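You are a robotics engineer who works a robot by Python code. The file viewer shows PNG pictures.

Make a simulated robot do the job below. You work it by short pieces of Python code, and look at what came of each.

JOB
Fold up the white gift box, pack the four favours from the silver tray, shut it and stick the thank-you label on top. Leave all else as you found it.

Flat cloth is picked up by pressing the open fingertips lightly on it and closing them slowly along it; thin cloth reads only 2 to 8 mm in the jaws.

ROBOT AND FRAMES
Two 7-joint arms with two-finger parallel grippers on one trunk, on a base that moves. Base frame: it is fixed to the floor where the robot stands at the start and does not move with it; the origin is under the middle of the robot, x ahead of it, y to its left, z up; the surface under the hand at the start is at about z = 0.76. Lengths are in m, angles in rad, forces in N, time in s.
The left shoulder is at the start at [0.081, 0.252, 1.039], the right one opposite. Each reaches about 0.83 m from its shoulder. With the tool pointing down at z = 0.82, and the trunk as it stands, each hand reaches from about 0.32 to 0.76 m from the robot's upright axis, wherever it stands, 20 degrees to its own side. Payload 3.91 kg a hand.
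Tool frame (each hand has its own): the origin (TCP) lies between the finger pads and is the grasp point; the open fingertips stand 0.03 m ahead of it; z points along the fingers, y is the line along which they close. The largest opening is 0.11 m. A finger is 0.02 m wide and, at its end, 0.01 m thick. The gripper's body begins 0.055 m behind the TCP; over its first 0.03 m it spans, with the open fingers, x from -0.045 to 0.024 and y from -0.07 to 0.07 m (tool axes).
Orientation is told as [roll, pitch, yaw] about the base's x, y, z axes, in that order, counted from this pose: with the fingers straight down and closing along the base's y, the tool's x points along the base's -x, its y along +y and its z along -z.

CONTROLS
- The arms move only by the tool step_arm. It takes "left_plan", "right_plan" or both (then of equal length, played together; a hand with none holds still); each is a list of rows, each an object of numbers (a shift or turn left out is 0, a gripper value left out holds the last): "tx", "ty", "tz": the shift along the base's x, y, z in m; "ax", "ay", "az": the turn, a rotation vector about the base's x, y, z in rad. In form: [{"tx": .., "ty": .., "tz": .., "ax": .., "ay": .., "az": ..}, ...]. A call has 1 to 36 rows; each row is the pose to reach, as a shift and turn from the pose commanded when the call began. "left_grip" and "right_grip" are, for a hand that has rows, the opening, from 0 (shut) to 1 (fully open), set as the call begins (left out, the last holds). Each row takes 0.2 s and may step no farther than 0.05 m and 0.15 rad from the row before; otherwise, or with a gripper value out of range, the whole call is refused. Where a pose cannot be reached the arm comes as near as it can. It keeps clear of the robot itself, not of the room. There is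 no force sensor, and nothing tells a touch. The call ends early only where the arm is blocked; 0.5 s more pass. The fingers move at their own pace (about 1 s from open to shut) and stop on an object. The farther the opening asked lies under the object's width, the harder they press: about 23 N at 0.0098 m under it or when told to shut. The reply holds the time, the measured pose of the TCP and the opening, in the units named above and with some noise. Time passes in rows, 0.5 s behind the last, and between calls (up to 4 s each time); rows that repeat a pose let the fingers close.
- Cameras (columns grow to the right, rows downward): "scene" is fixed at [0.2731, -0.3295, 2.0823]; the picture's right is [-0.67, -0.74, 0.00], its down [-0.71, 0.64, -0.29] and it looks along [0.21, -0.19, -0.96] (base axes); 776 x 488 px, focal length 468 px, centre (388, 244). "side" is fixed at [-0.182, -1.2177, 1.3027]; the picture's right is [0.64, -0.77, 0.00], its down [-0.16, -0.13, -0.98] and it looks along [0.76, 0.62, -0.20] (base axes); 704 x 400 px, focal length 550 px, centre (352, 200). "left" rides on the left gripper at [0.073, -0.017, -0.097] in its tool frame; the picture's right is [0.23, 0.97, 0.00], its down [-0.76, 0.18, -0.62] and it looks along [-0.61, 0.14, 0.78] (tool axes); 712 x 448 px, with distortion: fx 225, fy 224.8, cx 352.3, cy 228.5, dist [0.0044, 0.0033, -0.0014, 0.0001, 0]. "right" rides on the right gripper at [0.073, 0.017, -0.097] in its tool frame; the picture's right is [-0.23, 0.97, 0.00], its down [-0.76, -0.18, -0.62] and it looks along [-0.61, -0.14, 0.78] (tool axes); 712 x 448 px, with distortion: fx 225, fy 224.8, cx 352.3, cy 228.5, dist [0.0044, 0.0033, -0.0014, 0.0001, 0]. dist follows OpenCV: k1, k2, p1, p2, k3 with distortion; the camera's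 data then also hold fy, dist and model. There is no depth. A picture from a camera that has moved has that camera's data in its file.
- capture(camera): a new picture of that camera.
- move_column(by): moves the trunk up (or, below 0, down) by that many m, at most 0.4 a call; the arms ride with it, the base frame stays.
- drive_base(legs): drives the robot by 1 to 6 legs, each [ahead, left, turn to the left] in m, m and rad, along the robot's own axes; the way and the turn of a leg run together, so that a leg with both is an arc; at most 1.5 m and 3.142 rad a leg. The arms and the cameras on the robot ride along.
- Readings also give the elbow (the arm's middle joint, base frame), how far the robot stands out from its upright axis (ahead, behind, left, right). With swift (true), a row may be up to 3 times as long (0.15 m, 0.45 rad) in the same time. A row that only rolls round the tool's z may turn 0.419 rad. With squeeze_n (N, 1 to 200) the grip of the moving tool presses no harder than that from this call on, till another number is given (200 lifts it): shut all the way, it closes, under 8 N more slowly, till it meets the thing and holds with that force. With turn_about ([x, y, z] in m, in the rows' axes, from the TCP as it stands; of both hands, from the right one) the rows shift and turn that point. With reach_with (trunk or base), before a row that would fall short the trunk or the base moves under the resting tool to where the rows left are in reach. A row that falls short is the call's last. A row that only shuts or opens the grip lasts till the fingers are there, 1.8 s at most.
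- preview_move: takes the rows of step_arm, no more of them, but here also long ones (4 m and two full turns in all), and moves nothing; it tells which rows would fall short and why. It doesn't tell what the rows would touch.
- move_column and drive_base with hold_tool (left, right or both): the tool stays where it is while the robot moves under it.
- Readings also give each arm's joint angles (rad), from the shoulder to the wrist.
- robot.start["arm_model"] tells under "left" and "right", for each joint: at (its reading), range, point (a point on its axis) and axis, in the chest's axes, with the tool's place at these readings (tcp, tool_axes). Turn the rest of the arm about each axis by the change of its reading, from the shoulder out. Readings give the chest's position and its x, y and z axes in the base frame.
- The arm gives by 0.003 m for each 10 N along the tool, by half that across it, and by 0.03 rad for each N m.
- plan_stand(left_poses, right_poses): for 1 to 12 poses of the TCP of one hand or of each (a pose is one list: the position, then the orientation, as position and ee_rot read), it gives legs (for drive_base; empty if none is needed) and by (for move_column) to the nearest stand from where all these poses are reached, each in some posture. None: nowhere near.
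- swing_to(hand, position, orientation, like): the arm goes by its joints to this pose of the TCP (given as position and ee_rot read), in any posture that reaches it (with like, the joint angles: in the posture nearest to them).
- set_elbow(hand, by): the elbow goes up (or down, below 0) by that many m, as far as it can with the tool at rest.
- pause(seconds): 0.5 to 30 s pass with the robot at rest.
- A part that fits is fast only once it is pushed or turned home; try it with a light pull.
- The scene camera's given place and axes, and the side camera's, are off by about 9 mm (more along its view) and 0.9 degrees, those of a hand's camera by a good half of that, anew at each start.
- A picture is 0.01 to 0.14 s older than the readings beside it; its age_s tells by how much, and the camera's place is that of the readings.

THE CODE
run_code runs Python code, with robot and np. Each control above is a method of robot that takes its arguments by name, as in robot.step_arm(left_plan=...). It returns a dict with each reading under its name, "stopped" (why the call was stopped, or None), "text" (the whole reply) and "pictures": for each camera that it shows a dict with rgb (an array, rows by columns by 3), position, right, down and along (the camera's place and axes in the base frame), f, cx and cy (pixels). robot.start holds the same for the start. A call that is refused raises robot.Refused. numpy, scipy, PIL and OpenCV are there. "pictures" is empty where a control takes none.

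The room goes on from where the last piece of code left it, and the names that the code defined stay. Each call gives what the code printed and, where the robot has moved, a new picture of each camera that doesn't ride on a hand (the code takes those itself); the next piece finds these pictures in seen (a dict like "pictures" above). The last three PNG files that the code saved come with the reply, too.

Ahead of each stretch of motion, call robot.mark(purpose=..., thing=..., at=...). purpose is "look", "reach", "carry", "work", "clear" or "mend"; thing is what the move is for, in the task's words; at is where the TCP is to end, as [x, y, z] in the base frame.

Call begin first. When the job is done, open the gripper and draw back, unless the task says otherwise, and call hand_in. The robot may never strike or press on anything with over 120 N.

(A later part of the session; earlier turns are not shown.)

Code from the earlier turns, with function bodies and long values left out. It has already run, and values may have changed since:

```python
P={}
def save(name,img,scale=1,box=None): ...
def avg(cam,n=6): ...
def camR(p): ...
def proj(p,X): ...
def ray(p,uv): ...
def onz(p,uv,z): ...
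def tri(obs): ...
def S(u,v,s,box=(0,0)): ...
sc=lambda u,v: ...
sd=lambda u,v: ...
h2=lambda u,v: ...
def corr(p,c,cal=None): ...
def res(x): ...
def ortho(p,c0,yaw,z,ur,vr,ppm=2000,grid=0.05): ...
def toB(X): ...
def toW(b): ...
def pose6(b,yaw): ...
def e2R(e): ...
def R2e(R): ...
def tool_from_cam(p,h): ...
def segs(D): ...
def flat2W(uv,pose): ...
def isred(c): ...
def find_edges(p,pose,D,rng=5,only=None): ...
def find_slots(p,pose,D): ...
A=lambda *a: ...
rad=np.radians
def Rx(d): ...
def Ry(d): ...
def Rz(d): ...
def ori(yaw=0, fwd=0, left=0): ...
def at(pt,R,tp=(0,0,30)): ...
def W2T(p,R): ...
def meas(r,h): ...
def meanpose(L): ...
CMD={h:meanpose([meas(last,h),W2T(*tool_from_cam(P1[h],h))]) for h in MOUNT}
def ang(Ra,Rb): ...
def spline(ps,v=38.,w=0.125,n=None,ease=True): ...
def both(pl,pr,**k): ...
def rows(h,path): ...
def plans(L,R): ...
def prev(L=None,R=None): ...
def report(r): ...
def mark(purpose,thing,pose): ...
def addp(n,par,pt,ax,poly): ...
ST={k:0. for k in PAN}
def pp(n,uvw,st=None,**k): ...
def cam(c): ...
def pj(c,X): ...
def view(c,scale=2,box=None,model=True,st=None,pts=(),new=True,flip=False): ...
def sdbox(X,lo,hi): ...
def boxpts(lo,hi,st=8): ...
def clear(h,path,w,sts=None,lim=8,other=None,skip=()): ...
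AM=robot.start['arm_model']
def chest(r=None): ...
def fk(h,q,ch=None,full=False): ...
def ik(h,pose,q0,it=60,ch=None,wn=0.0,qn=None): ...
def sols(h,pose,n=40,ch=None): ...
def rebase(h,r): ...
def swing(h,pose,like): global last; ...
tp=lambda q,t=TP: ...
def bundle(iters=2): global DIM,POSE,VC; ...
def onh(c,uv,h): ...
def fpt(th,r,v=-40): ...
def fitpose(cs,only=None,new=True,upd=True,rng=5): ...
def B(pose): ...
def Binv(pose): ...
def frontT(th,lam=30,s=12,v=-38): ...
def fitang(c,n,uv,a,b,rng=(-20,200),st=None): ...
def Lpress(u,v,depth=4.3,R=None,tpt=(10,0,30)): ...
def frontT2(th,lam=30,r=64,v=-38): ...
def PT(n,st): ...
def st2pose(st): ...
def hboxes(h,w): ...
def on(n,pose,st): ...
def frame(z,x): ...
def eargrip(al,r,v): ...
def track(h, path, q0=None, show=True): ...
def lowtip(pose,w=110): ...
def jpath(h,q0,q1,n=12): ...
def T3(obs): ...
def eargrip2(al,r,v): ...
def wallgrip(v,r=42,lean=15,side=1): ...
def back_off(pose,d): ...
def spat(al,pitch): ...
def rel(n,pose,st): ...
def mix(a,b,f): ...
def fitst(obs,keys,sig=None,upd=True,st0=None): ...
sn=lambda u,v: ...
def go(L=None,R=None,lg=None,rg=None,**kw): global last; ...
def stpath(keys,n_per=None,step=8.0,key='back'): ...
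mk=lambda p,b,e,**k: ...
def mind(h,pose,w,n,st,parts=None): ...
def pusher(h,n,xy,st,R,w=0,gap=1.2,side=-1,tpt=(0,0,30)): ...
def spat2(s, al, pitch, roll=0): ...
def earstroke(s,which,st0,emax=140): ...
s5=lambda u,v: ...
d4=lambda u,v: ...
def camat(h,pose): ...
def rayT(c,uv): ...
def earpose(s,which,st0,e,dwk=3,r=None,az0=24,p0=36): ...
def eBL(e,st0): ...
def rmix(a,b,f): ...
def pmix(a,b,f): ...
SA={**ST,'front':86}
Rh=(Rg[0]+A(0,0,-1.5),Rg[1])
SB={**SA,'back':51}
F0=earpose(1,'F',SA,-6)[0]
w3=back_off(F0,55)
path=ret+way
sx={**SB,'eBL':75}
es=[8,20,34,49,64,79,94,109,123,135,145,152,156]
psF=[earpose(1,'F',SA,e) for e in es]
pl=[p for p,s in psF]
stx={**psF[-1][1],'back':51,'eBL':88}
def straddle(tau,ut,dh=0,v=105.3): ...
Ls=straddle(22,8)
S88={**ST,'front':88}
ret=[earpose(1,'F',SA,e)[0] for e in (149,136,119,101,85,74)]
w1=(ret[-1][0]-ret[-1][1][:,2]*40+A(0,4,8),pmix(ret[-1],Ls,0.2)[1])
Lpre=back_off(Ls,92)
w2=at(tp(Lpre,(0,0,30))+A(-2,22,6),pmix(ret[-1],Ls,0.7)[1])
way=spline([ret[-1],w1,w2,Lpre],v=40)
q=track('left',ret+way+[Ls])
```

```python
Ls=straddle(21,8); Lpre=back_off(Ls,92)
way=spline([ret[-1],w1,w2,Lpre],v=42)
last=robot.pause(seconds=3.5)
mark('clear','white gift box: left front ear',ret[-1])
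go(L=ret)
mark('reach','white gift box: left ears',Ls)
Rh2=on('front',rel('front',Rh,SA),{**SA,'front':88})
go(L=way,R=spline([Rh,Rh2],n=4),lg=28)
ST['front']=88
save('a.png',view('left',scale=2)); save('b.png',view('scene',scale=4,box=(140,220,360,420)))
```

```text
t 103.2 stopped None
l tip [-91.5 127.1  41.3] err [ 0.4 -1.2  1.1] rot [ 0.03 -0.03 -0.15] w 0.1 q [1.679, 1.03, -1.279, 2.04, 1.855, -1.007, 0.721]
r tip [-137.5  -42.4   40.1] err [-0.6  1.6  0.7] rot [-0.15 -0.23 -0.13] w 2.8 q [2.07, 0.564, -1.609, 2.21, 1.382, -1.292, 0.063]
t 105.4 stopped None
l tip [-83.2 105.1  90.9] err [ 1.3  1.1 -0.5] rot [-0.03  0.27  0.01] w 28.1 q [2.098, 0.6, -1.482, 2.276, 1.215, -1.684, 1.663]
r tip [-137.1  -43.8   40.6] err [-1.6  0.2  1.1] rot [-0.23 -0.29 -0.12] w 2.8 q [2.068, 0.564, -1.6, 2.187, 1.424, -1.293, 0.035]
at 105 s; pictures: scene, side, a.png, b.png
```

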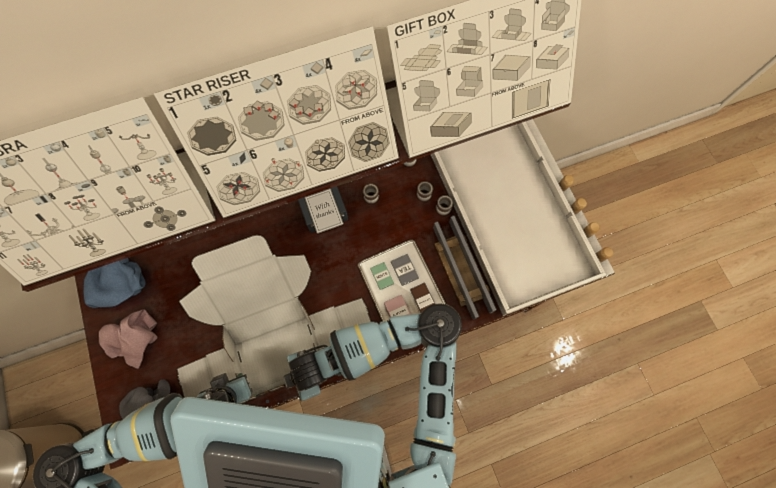

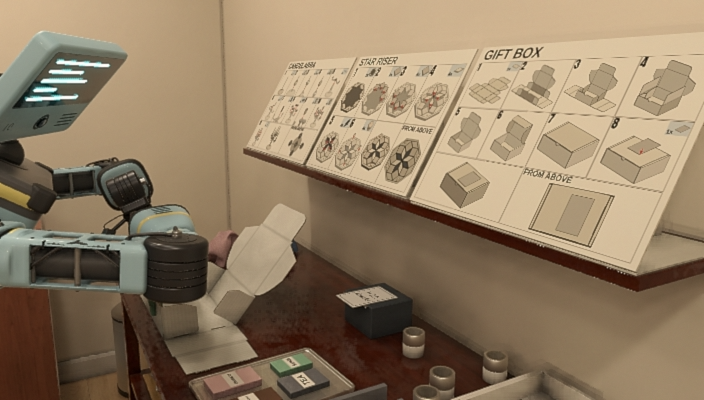

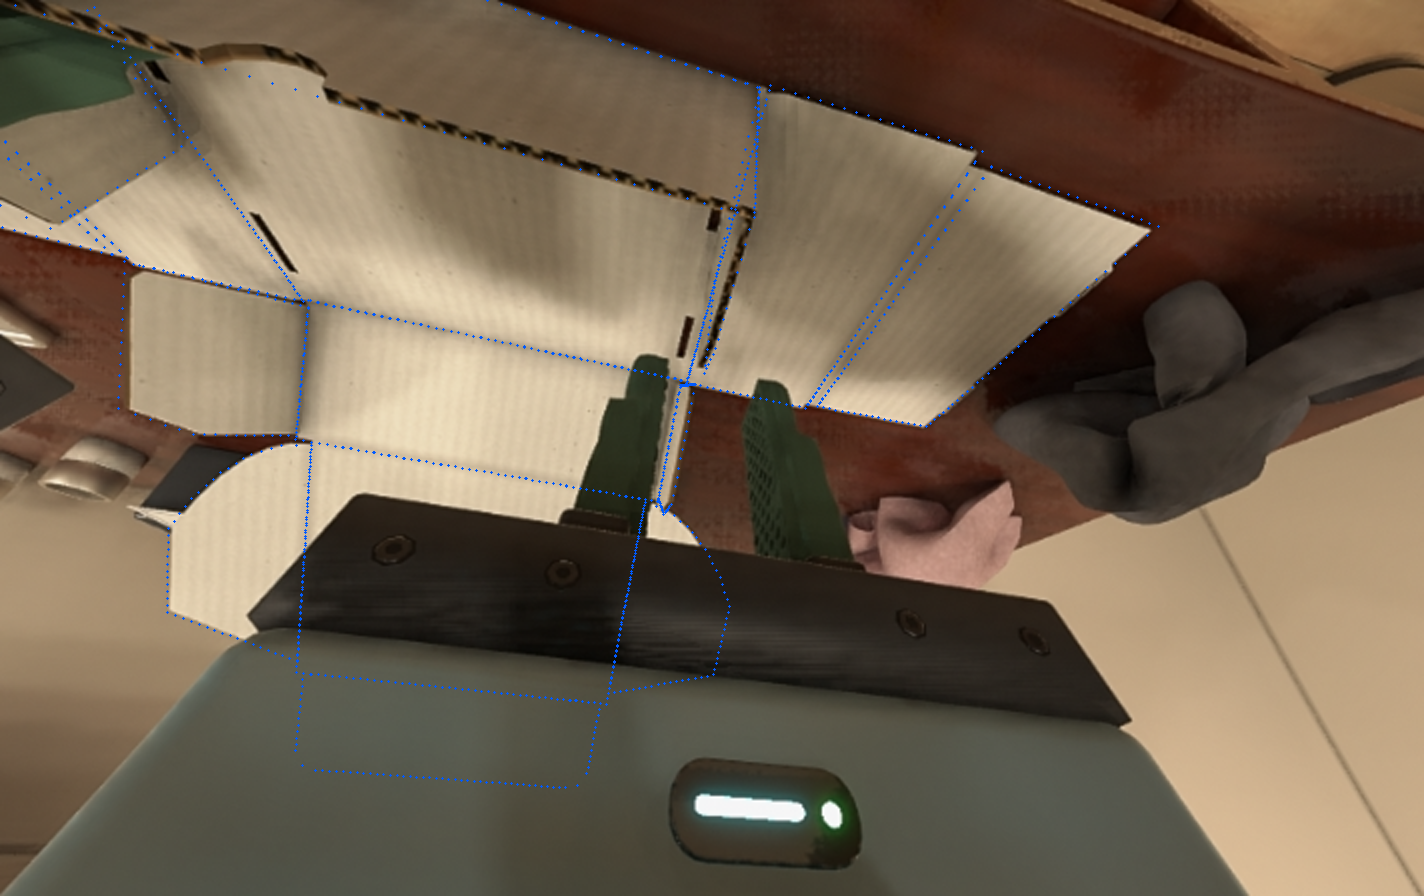

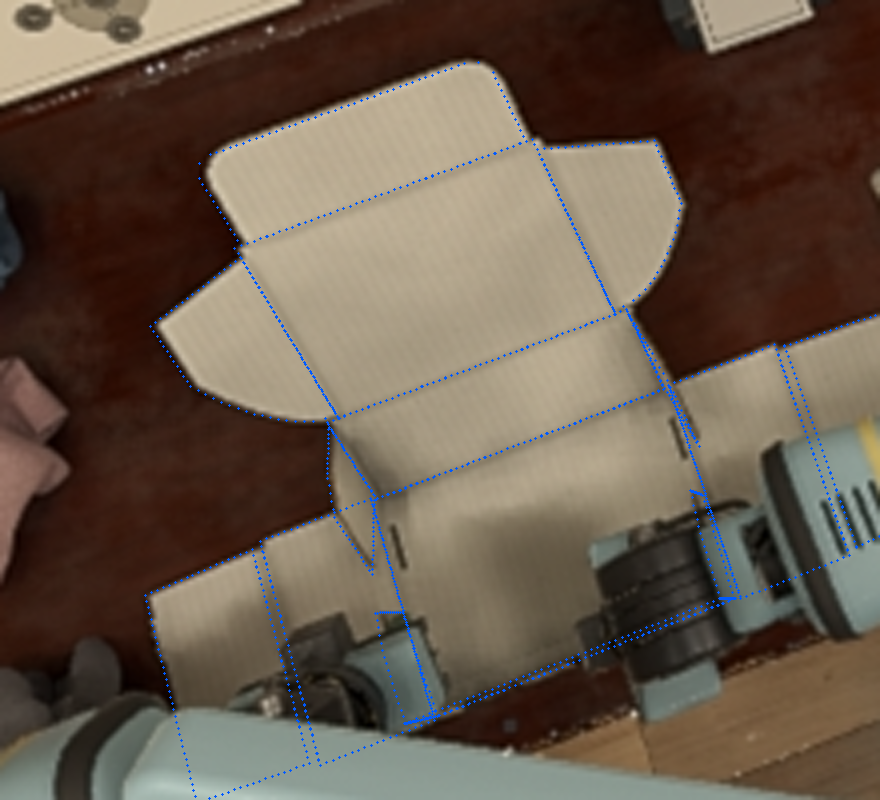

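```python
P['left']=avg('left',6)
save('a.png',view('left',scale=5,box=(290,30,500,270),new=False))
obs=[('left','outL',(-78,187.5,.9),S(975,152,2)),('left','inL',(-71.4,269.3,.9),S(1149,230,2)),('left','inL',(71.4,269.3,.9),S(926,426,2)),
 ('left','base',(76.5,-105,.9),S(306,301,2)),('left','base',(76.5,106,.9),S(688,383,2)),('left','eBR',(80,-178),S(133,274,2)),('left','eBR',(138,-178),S(130,409,2)),
 ('left','eFL',(-153,106),S(751,210,2)),('left','eFL',(-138,178),S(703,366,2)),('left','front',[(-155,-60),(-155,100)],S(450,127,2)),('left','front',[(-155,-60),(-155,100)],S(650,182,2)),('left','back',(155,-105),S(298,437,2)),('left','eFR',(-138,-178),S(60,222,2))]
o=fitst(obs,['du','dv','dyaw','front','back','eBR','eFL','eFR'],upd=False)
```

```text
{'du': -57.9, 'dv': -2.1, 'dyaw': 0.5, 'front': 86.7, 'back': 49.9, 'eBR': 81.5, 'eFL': 87.7, 'eFR': 92.7} res [ 2.   0.8  2.  -1.  -1.5  0.8 -0.4 -0.1 -3.8 -0.8 -0.5 -2.1  0.6  3.3 -0.   0.2 -0.2  3.9  0.3 -0.2 -0.6  0.5 -0.2  4.7]
at 105 s; pictures: a.png
```

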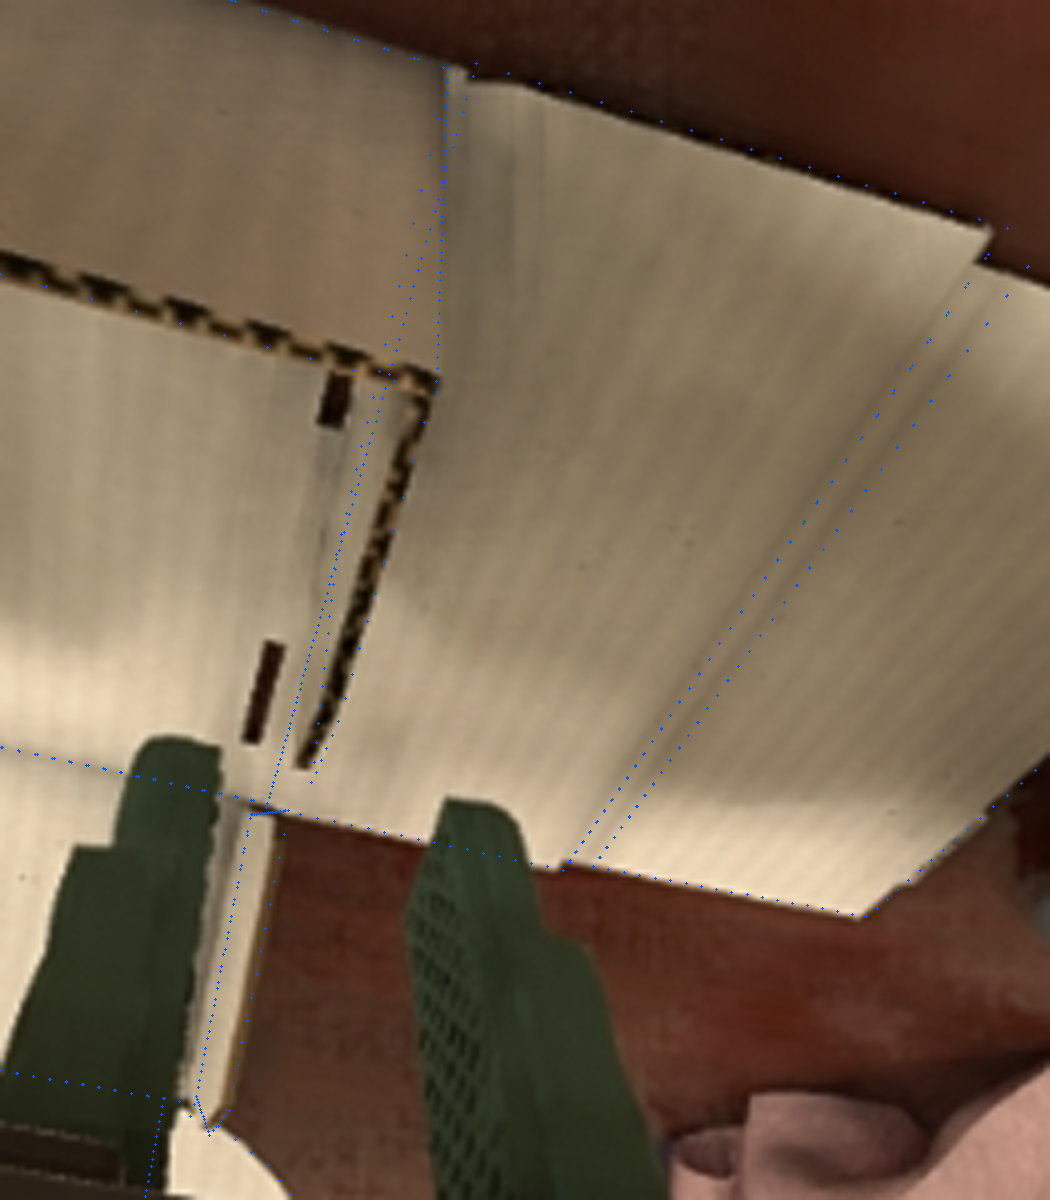

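```python
ST.update(du=-58.1,dv=-1.3,dyaw=0.55,front=87,back=50.5,eBR=80,eFR=90)
Ls=straddle(21,8,dh=-1.0,v=105.5)
pl=spline([CMD['left'],back_off(Ls,12)],n=4,ease=False)+[back_off(Ls,4),Ls]
go(L=pl)
save('a.png',view('left',scale=2)); save('b.png',view('right',scale=2))
```

```text
t 106.9 stopped None
l tip [-51.8 104.2   6. ] err [-0.6 -0.1  1.5] rot [-0.    0.27  0.04] w 28.1 q [1.955, 0.595, -1.606, 2.138, 0.995, -1.539, 1.585]
r tip [-137.3  -43.8   40.6] err [-1.8  0.2  1.1] rot [-0.15 -0.3  -0.12] w 2.8 q [2.066, 0.565, -1.6, 2.187, 1.422, -1.293, 0.035]
at 107 s; pictures: scene, side, a.png, b.png
```

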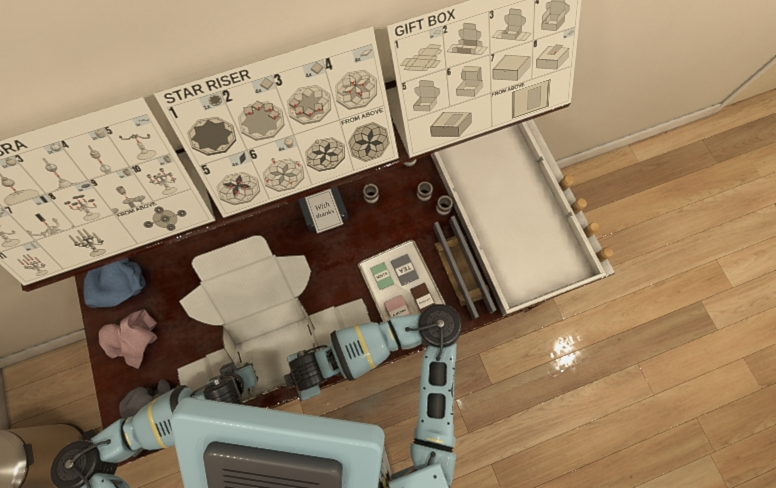

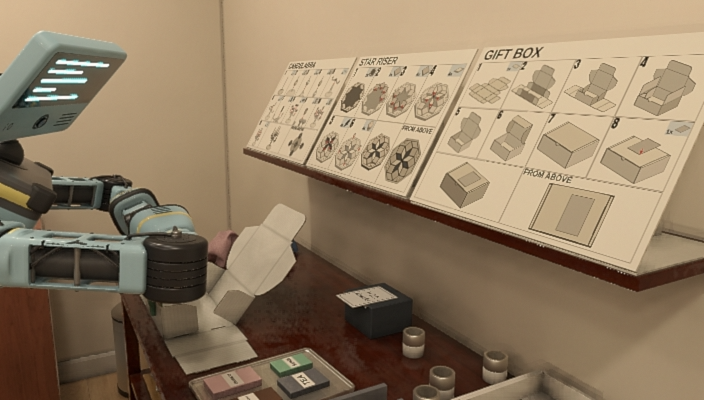

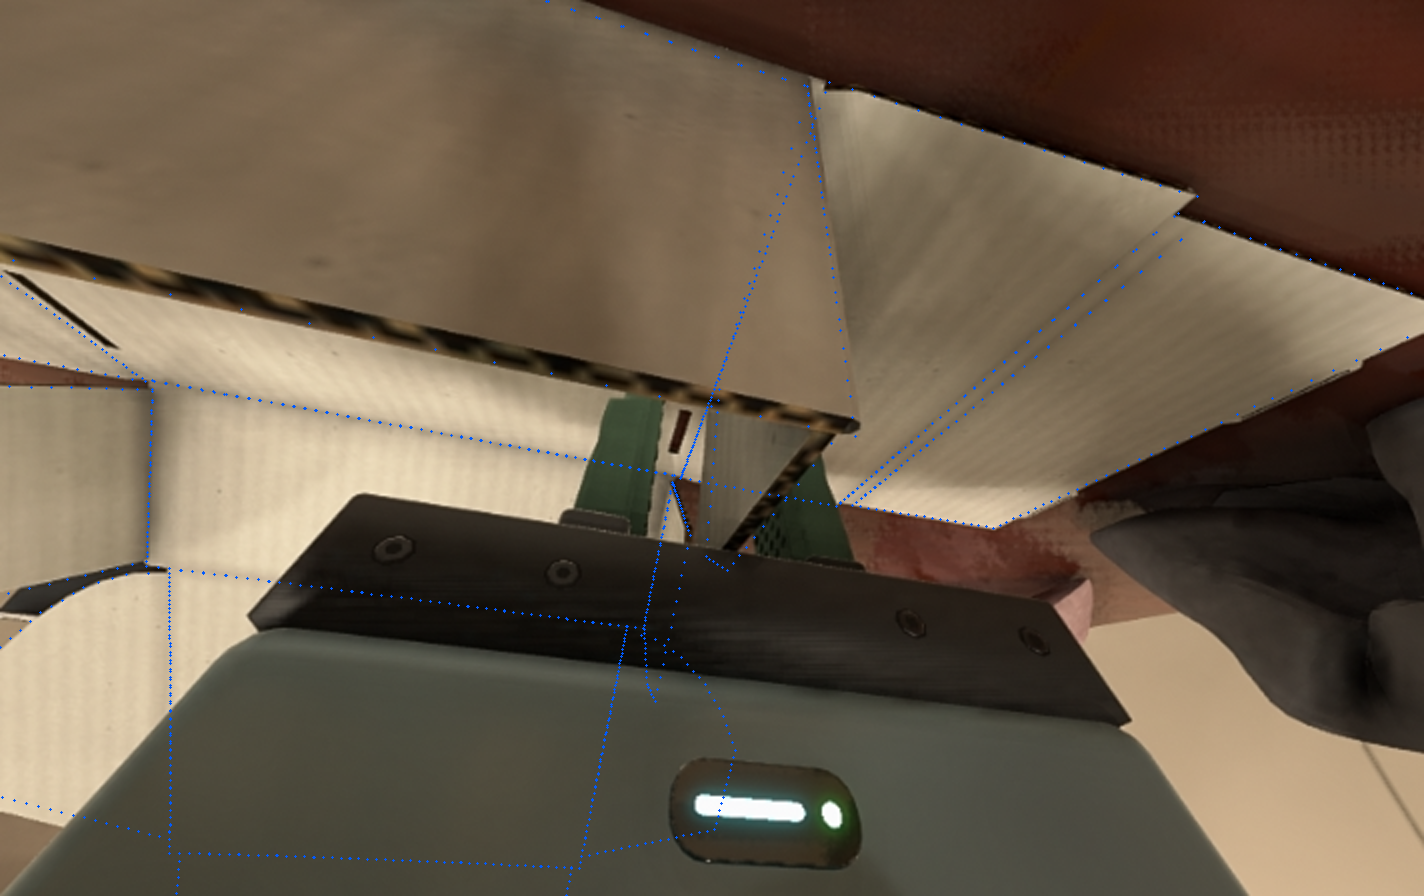

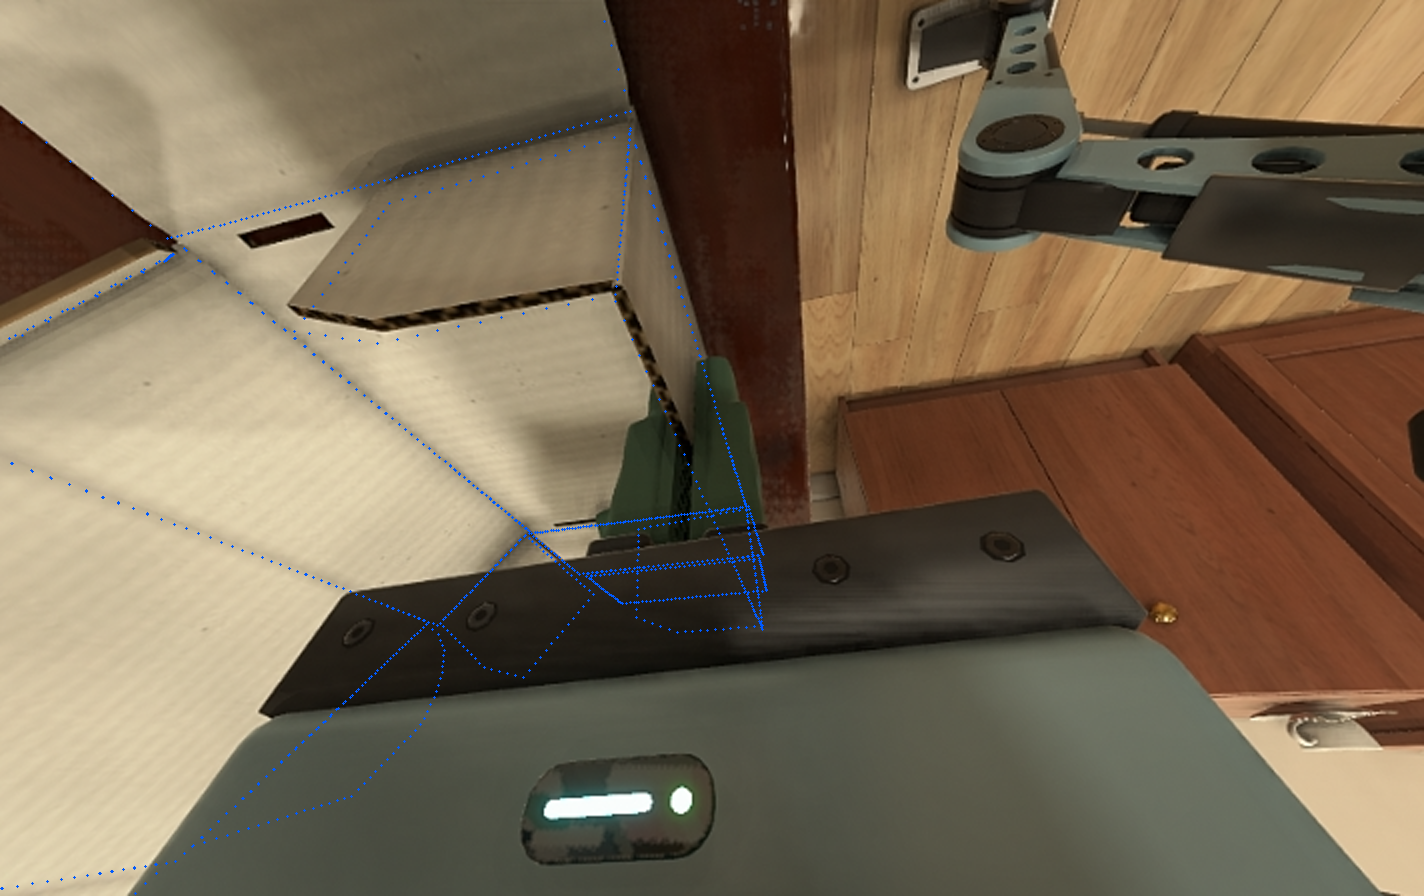

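```python
ST.update(eFR=88)
GE=eargrip2(68,36,147)
Re=on('eBR',GE,ST); Rep=back_off(Re,62)
print(np.round(tp(Re,(0,0,30))),np.round(Re[1],2))
r1=back_off(Rh2,52)
r2=at(pmix(r1,Rep,0.5)[0]+A(0,-14,-2),pmix(r1,Rep,0.5)[1])
way=[Rh2]+spline([Rh2,r1,r2,Rep],v=42)
for p in way: print(np.round(tp(p,(0,0,30))))
clear('right',way,34,other=(Ls,28),lim=14)
clear('right',[back_off(Re,d) for d in(60,40,20,0)],34,other=(Ls,28),lim=14)
sts=stpath([dict(ST),{**ST,'back':87.5,'eBR':96,'lid':0}],step=6.5)
pr=[on('eBR',GE,s) for s in sts]
clear('right',pr,2,sts,other=(Ls,28),lim=14)
clear('left',[Ls]*len(sts),28,sts,lim=14)
q=track('right',way+[Re]+pr)
prev(R=way)
```

```text
[  10. -113.   55.] [[-0.94 -0.14 -0.31]
 [-0.17  0.98  0.06]
 [ 0.29  0.11 -0.95]]
[-136.  -44.   39.]
[-137.  -50.   66.]
[-137.  -60.   93.]
[-131.  -70.  104.]
[-118.  -80.  113.]
[-101.  -88.  120.]
[-82. -96. 125.]
[ -64. -102.  128.]
[ -49. -106.  129.]
[ -35. -109.  128.]
[ -22. -112.  128.]
[  -9. -114.  126.]
[   3. -116.  124.]
[  16. -117.  120.]
[  25. -117.  116.]
[  29. -117.  114.]
clear right {}
clear right {}
clear right {('tip+', 'eBR'): (1.0, 6), ('fin+', 'eBR'): (1.0, 6), ('tip-', 'eBR'): (1.0, 6), ('fin-', 'eBR'): (1.0, 6)}
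clear left {('tip+', 'base'): (11.0, 0), ('tip+', 'eFL'): (12.0, 6), ('tip+', 'outL'): (0.1, 0), ('tip+', 'table'): (0.8, 0), ('fin+', 'eFL'): (12.0, 6), ('tip-', 'base'): (0.3, 6), ('tip-', 'table'): (0.8, 0), ('body', 'eFL'): (-0.9, 0), ('fin+', 'eBL'): (12.0, 6), ('tip+', 'eBL'): (12.0, 6)}
[ 2.06  0.56 -1.6   2.18  1.43 -1.29  0.02] err 0.0 wrist [-142. -101.  252.] elbow [-163. -409.  261.]
[ 2.11  0.59 -1.56  2.2   1.5  -1.32  0.02] err 0.0 wrist [-144. -107.  278.] elbow [-165. -415.  275.]
[ 2.16  0.61 -1.51  2.2   1.58 -1.36  0.03] err 0.0 wrist [-143. -115.  306.] elbow [-169. -422.  291.]
[ 2.19  0.62 -1.5   2.17  1.64 -1.41  0.11] err 0.0 wrist [-134. -118.  319.] elbow [-170. -424.  299.]
[ 2.21  0.62 -1.5   2.11  1.69 -1.44  0.17] err 0.0 wrist [-117. -121.  329.] elbow [-171. -424.  307.]
[ 2.24  0.61 -1.51  2.04  1.73 -1.48  0.21] err 0.0 wrist [ -95. -124.  337.] elbow [-170. -423.  314.]
[ 2.26  0.6  -1.53  1.95  1.77 -1.51  0.25] err 0.0 wrist [ -71. -127.  343.] elbow [-169. -418.  320.]
[ 2.28  0.57 -1.56  1.85  1.81 -1.53  0.29] err 0.0 wrist [ -47. -128.  346.] elbow [-166. -412.  326.]
[ 2.3   0.55 -1.59  1.76  1.84 -1.55  0.34] err 0.0 wrist [ -25. -128.  346.] elbow [-162. -404.  331.]
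[ 2.32  0.52 -1.62  1.68  1.88 -1.57  0.4 ] err 0.0 wrist [  -5. -127.  346.] elbow [-159. -395.  336.]
[ 2.33  0.49 -1.65  1.59  1.91 -1.59  0.45] err 0.0 wrist [  15. -127.  344.] elbow [-155. -385.  340.]
[ 2.34  0.45 -1.69  1.49  1.95 -1.6   0.5 ] err 0.0 wrist [  35. -128.  342.] elbow [-151. -374.  343.]
[ 2.35  0.41 -1.73  1.39  1.99 -1.62  0.55] err 0.0 wrist [  55. -128.  337.] elbow [-147. -362.  345.]
[ 2.35  0.37 -1.77  1.29  2.03 -1.64  0.6 ] err 0.0 wrist [  75. -129.  332.] elbow [-142. -348.  345.]
[ 2.35  0.33 -1.8   1.2   2.07 -1.65  0.63] err 0.0 wrist [  90. -130.  326.] elbow [-139. -337.  344.]
[ 2.35  0.31 -1.83  1.16  2.09 -1.65  0.64] err 0.0 wrist [  97. -131.  323.] elbow [-137. -331.  345.]
[ 2.29  0.34 -1.88  1.28  2.05 -1.52  0.68] err 0.0 wrist [  78. -127.  264.] elbow [-137. -341.  322.]
[ 2.32  0.37 -1.9   1.37  2.01 -1.45  0.76] err 0.0 wrist [  60. -123.  268.] elbow [-140. -350.  331.]
[ 2.36  0.4  -1.93  1.52  1.93 -1.35  0.91] err 0.0 wrist [  31. -118.  271.] elbow [-146. -361.  343.]
[ 2.4   0.42 -1.96  1.65  1.82 -1.27  1.06] err 0.0 wrist [   1. -112.  271.] elbow [-151. -368.  354.]
[ 2.43  0.44 -1.99  1.76  1.7  -1.2   1.24] err 0.0 wrist [ -28. -107.  267.] elbow [-154. -372.  363.]
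[ 2.45  0.44 -2.02  1.87  1.55 -1.17  1.43] err 0.0 wrist [ -56. -101.  261.] elbow [-156. -373.  368.]
[ 2.46  0.43 -2.04  1.96  1.39 -1.17  1.62] err 0.0 wrist [-83. -96. 251.] elbow [-156. -372.  369.]
[ 2.44  0.44 -2.03  1.99  1.32 -1.19  1.7 ] err 0.0 wrist [-94. -94. 246.] elbow [-155. -372.  364.]
preview: every row is in reach
at 107 s; pictures: scene, side
```

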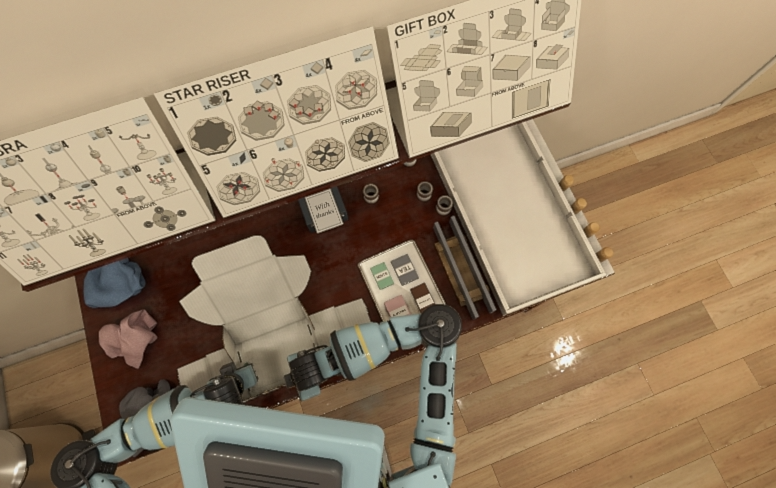

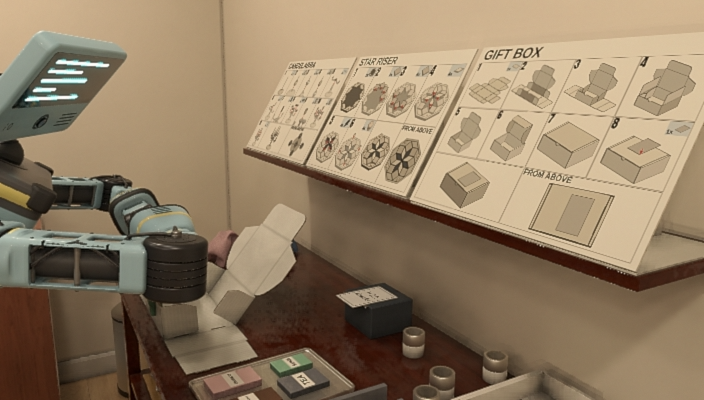

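```python
print(np.round(AM['right']['range'],2).tolist())
mark('clear','white gift box: front wall',r1)
go(R=[Rh2],rg=34)
save('c.png',view('left',scale=2))
mark('reach','white gift box: right back ear',Re)
go(R=way[1:])
save('a.png',view('left',scale=2)); save('b.png',view('right',scale=2))
```

```text
[[-1.15, 2.97], [-0.4, 2.57], [-2.57, 2.57], [0.03, 2.51], [-2.86, 2.86], [-2.01, 2.01], [-3.0, 3.0]]
t 107.7 stopped None
l tip [-51.6 103.9   6. ] err [-0.3 -0.3  1.5] rot [-0.07  0.36  0.01] w 28.1 q [1.955, 0.595, -1.606, 2.136, 0.997, -1.538, 1.583]
r tip [-137.5  -43.8   38.7] err [-1.7  0.  -0.8] rot [ 0.06  0.14 -0.06] w 33.5 q [2.063, 0.564, -1.599, 2.18, 1.429, -1.29, 0.028]
t 111.2 stopped None
l tip [-51.7 103.1   6.2] err [-0.5 -1.2  1.7] rot [-0.08  0.24  0.05] w 27.9 q [1.944, 0.593, -1.613, 2.131, 0.988, -1.531, 1.583]
r tip [  29.5 -116.8  112.8] err [ 0.   0.  -1.2] rot [ 0.13 -0.08  0.22] w 33.5 q [2.225, 0.332, -1.613, 1.169, 1.922, -1.745, 0.688]
at 111 s; pictures: scene, side, c.png, a.png, b.png
```

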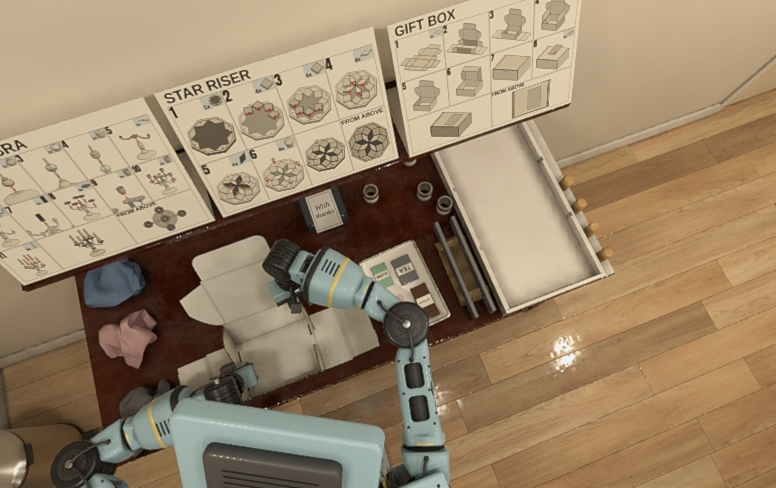

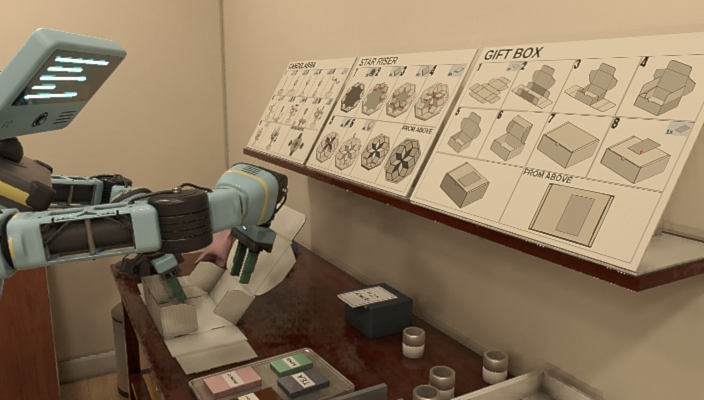

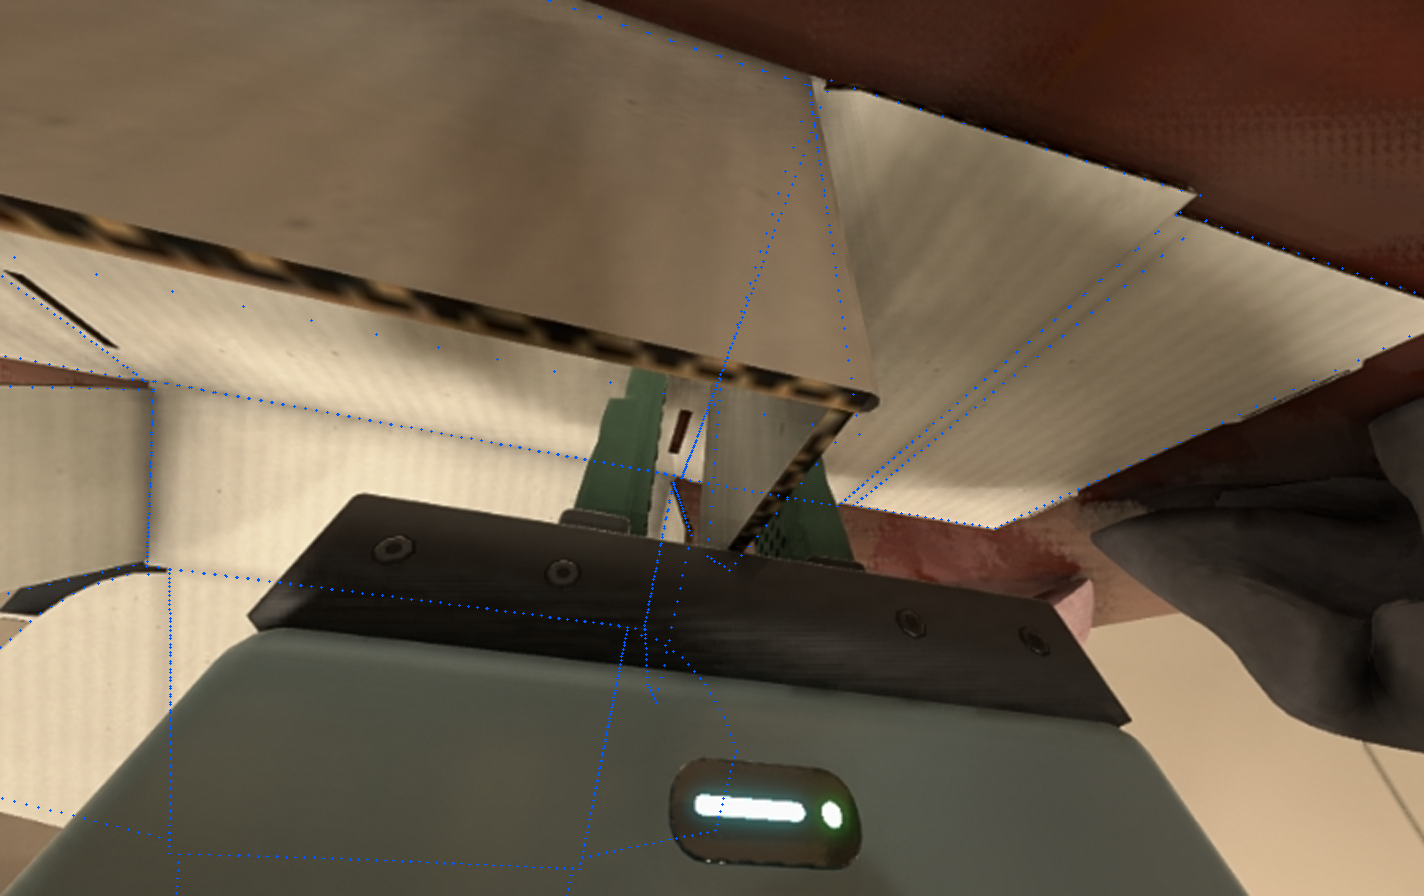

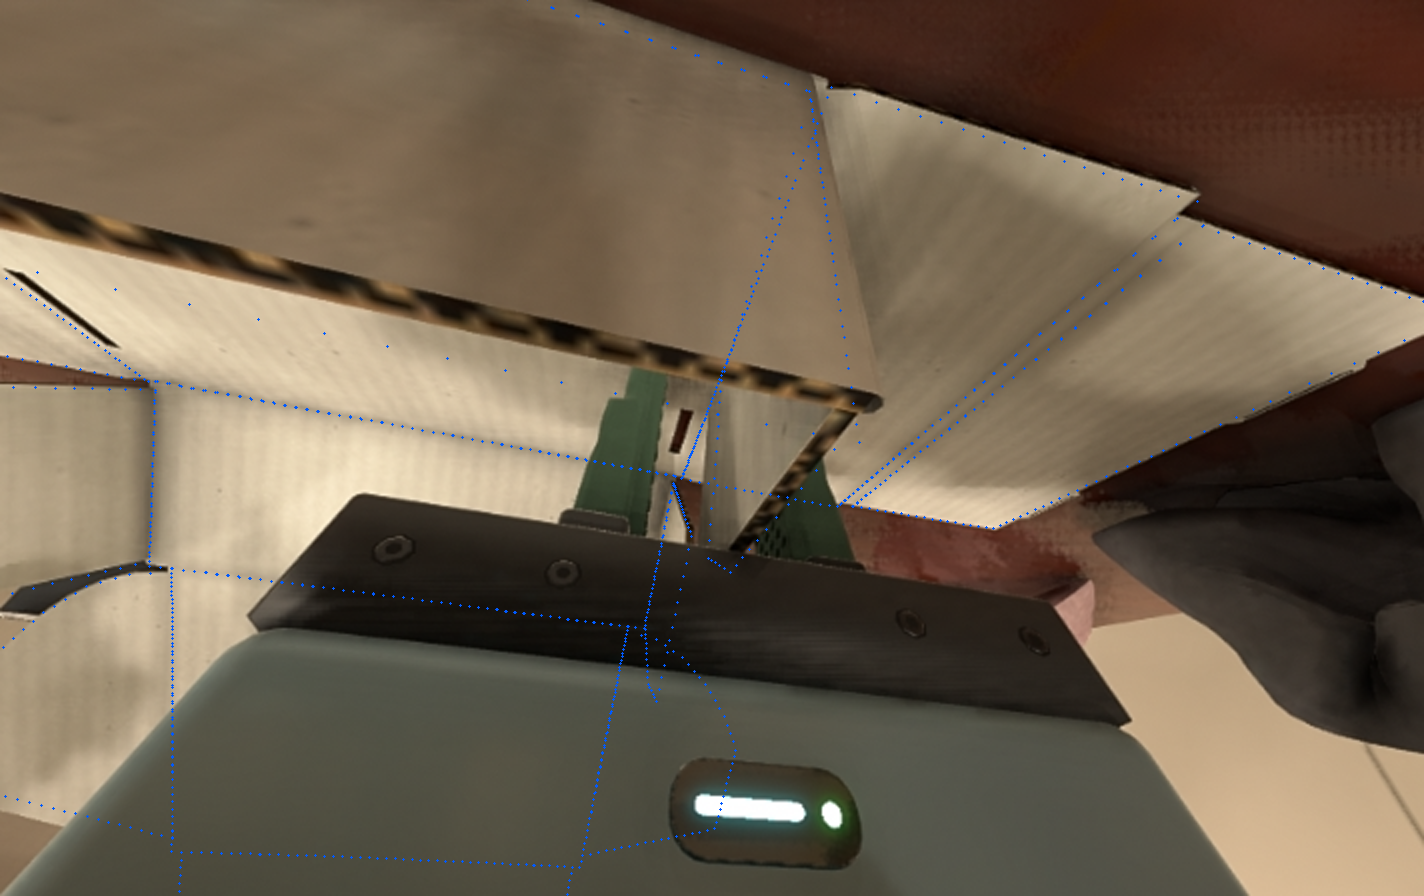

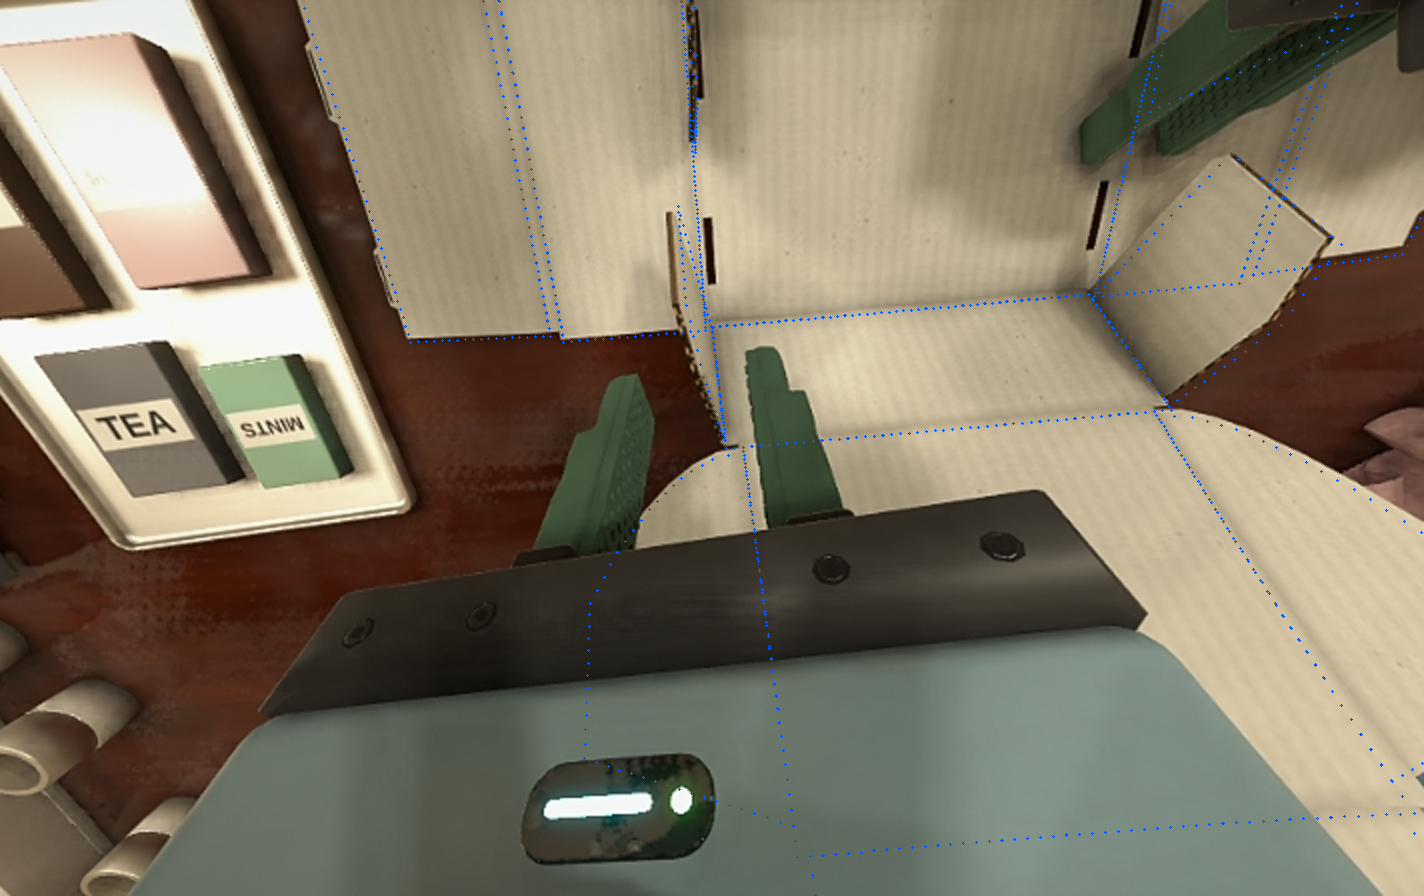

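```python
P['left']=avg('left',4); P['right']=avg('right',4)
obs=[('left','front',[(-155,-20),(-155,105)],S(100,230,2)),('left','front',[(-155,-20),(-155,105)],S(600,343,2)),('left','front',(-155,106),S(880,403,2)),
('left','base',(-76.5,105,0),S(812,76,2)),('left','outL',(-78,187.5,.9),S(1199,192,2)),('left','inL',(71.4,269.3,.9),S(995,528,2)),('left','base',(76.5,-105,.9),S(152,382,2)),('left','back',(155,-105),S(148,563,2)),
('right','eBR',(80,-178),S(669,213,2)),('right','eBR',(138,-178),S(676,304,2)),('right','eBL',(80,178),S(1230,155,2)),('right','eBL',(138,178),S(1332,238,2)),('right','inR',(71.4,-269.3,.9),S(407,338,2)),('right','outR',(78,-187.5,.9),S(562,341,2)),('right','base',(76.5,105,.9),S(1095,293,2))]
o=fitst(obs,['du','dv','dyaw','front','back','eBR','eBL'],upd=False)
save('a.png',view('side',scale=6,box=(120,230,270,380),st={**ST,**o}))
save('b.png',view('right',scale=5,box=(500,0,712,150),st={**ST,**o},new=False))
```

```text
code39:11: RuntimeWarning: invalid value encountered in divide
  t=q[k+1]-q[k]; t/=np.linalg.norm(t); d=uv-q[k]; r.append(t[0]*d[1]-t[1]*d[0])
{'du': -59.1, 'dv': -2.8, 'dyaw': 0.8, 'front': 84.4, 'back': 50.1, 'eBR': 78.2, 'eBL': 89.3} res [-0.7  0.3  0.7 -0.  -4.5  1.   1.7 -0.2 -0.5 -0.1 -1.5 -0.4 -0.6  0.7 -0.1 -3.   0.   1.9 -2.5 -2.5  1.2  1.8  0.8  2.2 -0.4  0.5 -3.2 -0.8]
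at 111 s; pictures: a.png, b.png
```

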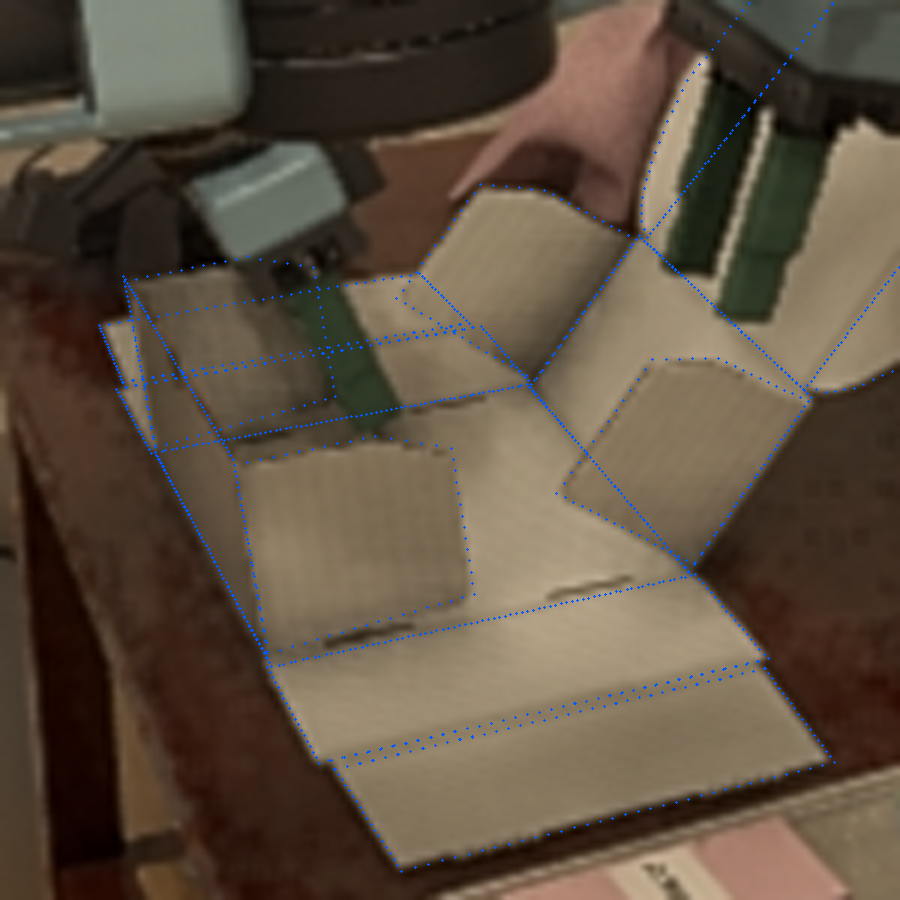

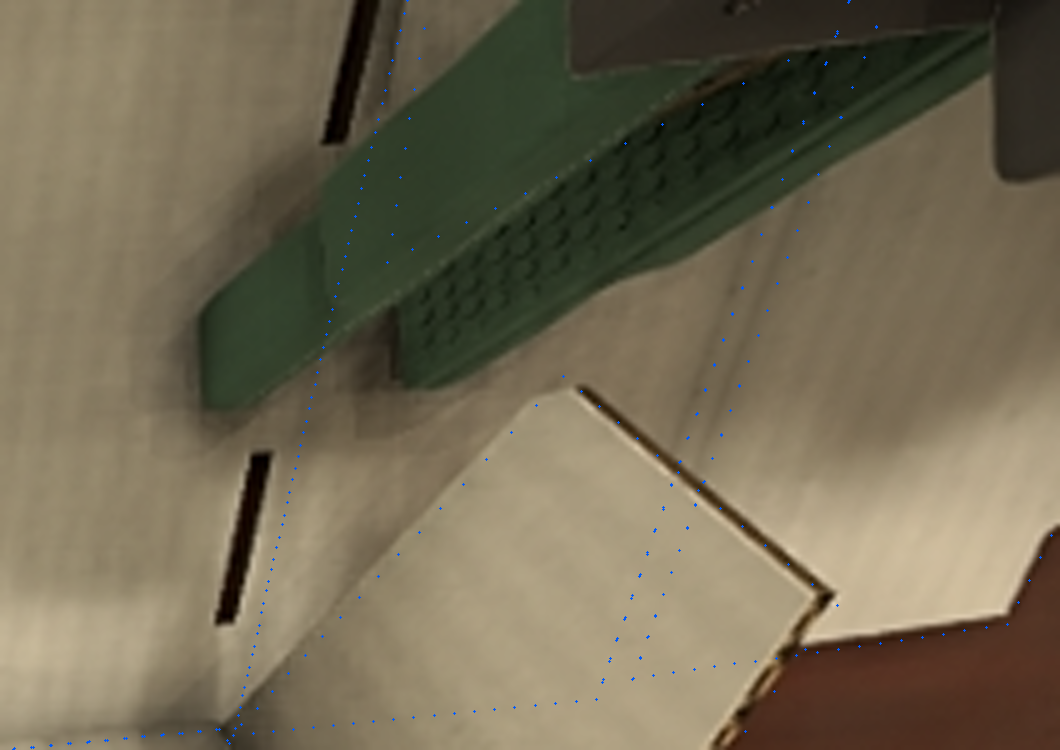

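```python
ST.update(du=-58.6,dv=-2.0,dyaw=0.7,front=84,back=50.1,eBR=78.2,eBL=89)
Re=on('eBR',GE,ST)
l0=CMD['left']; Ls=straddle(23.5,15,dh=-1.0,v=105.7)
pl=[straddle(21.8,10,dh=0.3,v=106),straddle(22.8,13,dh=0.6,v=105.8),straddle(23.5,15,dh=0.2,v=105.7),Ls]
pr=spline([CMD['right'],Re],n=4)
go(L=pl,R=pr)
go(R=[Re],rg=0)
ST['front']=87
save('a.png',view('left',scale=2)); save('b.png',view('right',scale=2))
```

```text
t 112.5 stopped None
l tip [-44.3 103.4   6.7] err [ 0.8 -0.5  1.8] rot [0.02 0.34 0.24] w 28.1 q [1.96, 0.588, -1.628, 2.136, 0.946, -1.529, 1.606]
r tip [  10.2 -115.6   53.8] err [-0.6 -0.9 -1.2] rot [ 0.05  0.08 -0.05] w 33.5 q [2.157, 0.375, -1.669, 1.278, 1.902, -1.628, 0.695]
t 113.2 stopped None
l tip [-44.3 103.4   6.7] err [ 0.8 -0.5  1.8] rot [0.02 0.34 0.25] w 28.1 q [1.96, 0.588, -1.628, 2.136, 0.946, -1.529, 1.606]
r tip [  10.1 -115.4   53.9] err [-0.7 -0.7 -1.1] rot [ 0.06  0.07 -0.03] w 2.2 q [2.157, 0.375, -1.669, 1.278, 1.902, -1.628, 0.695]
at 113 s; pictures: scene, side, a.png, b.png
```

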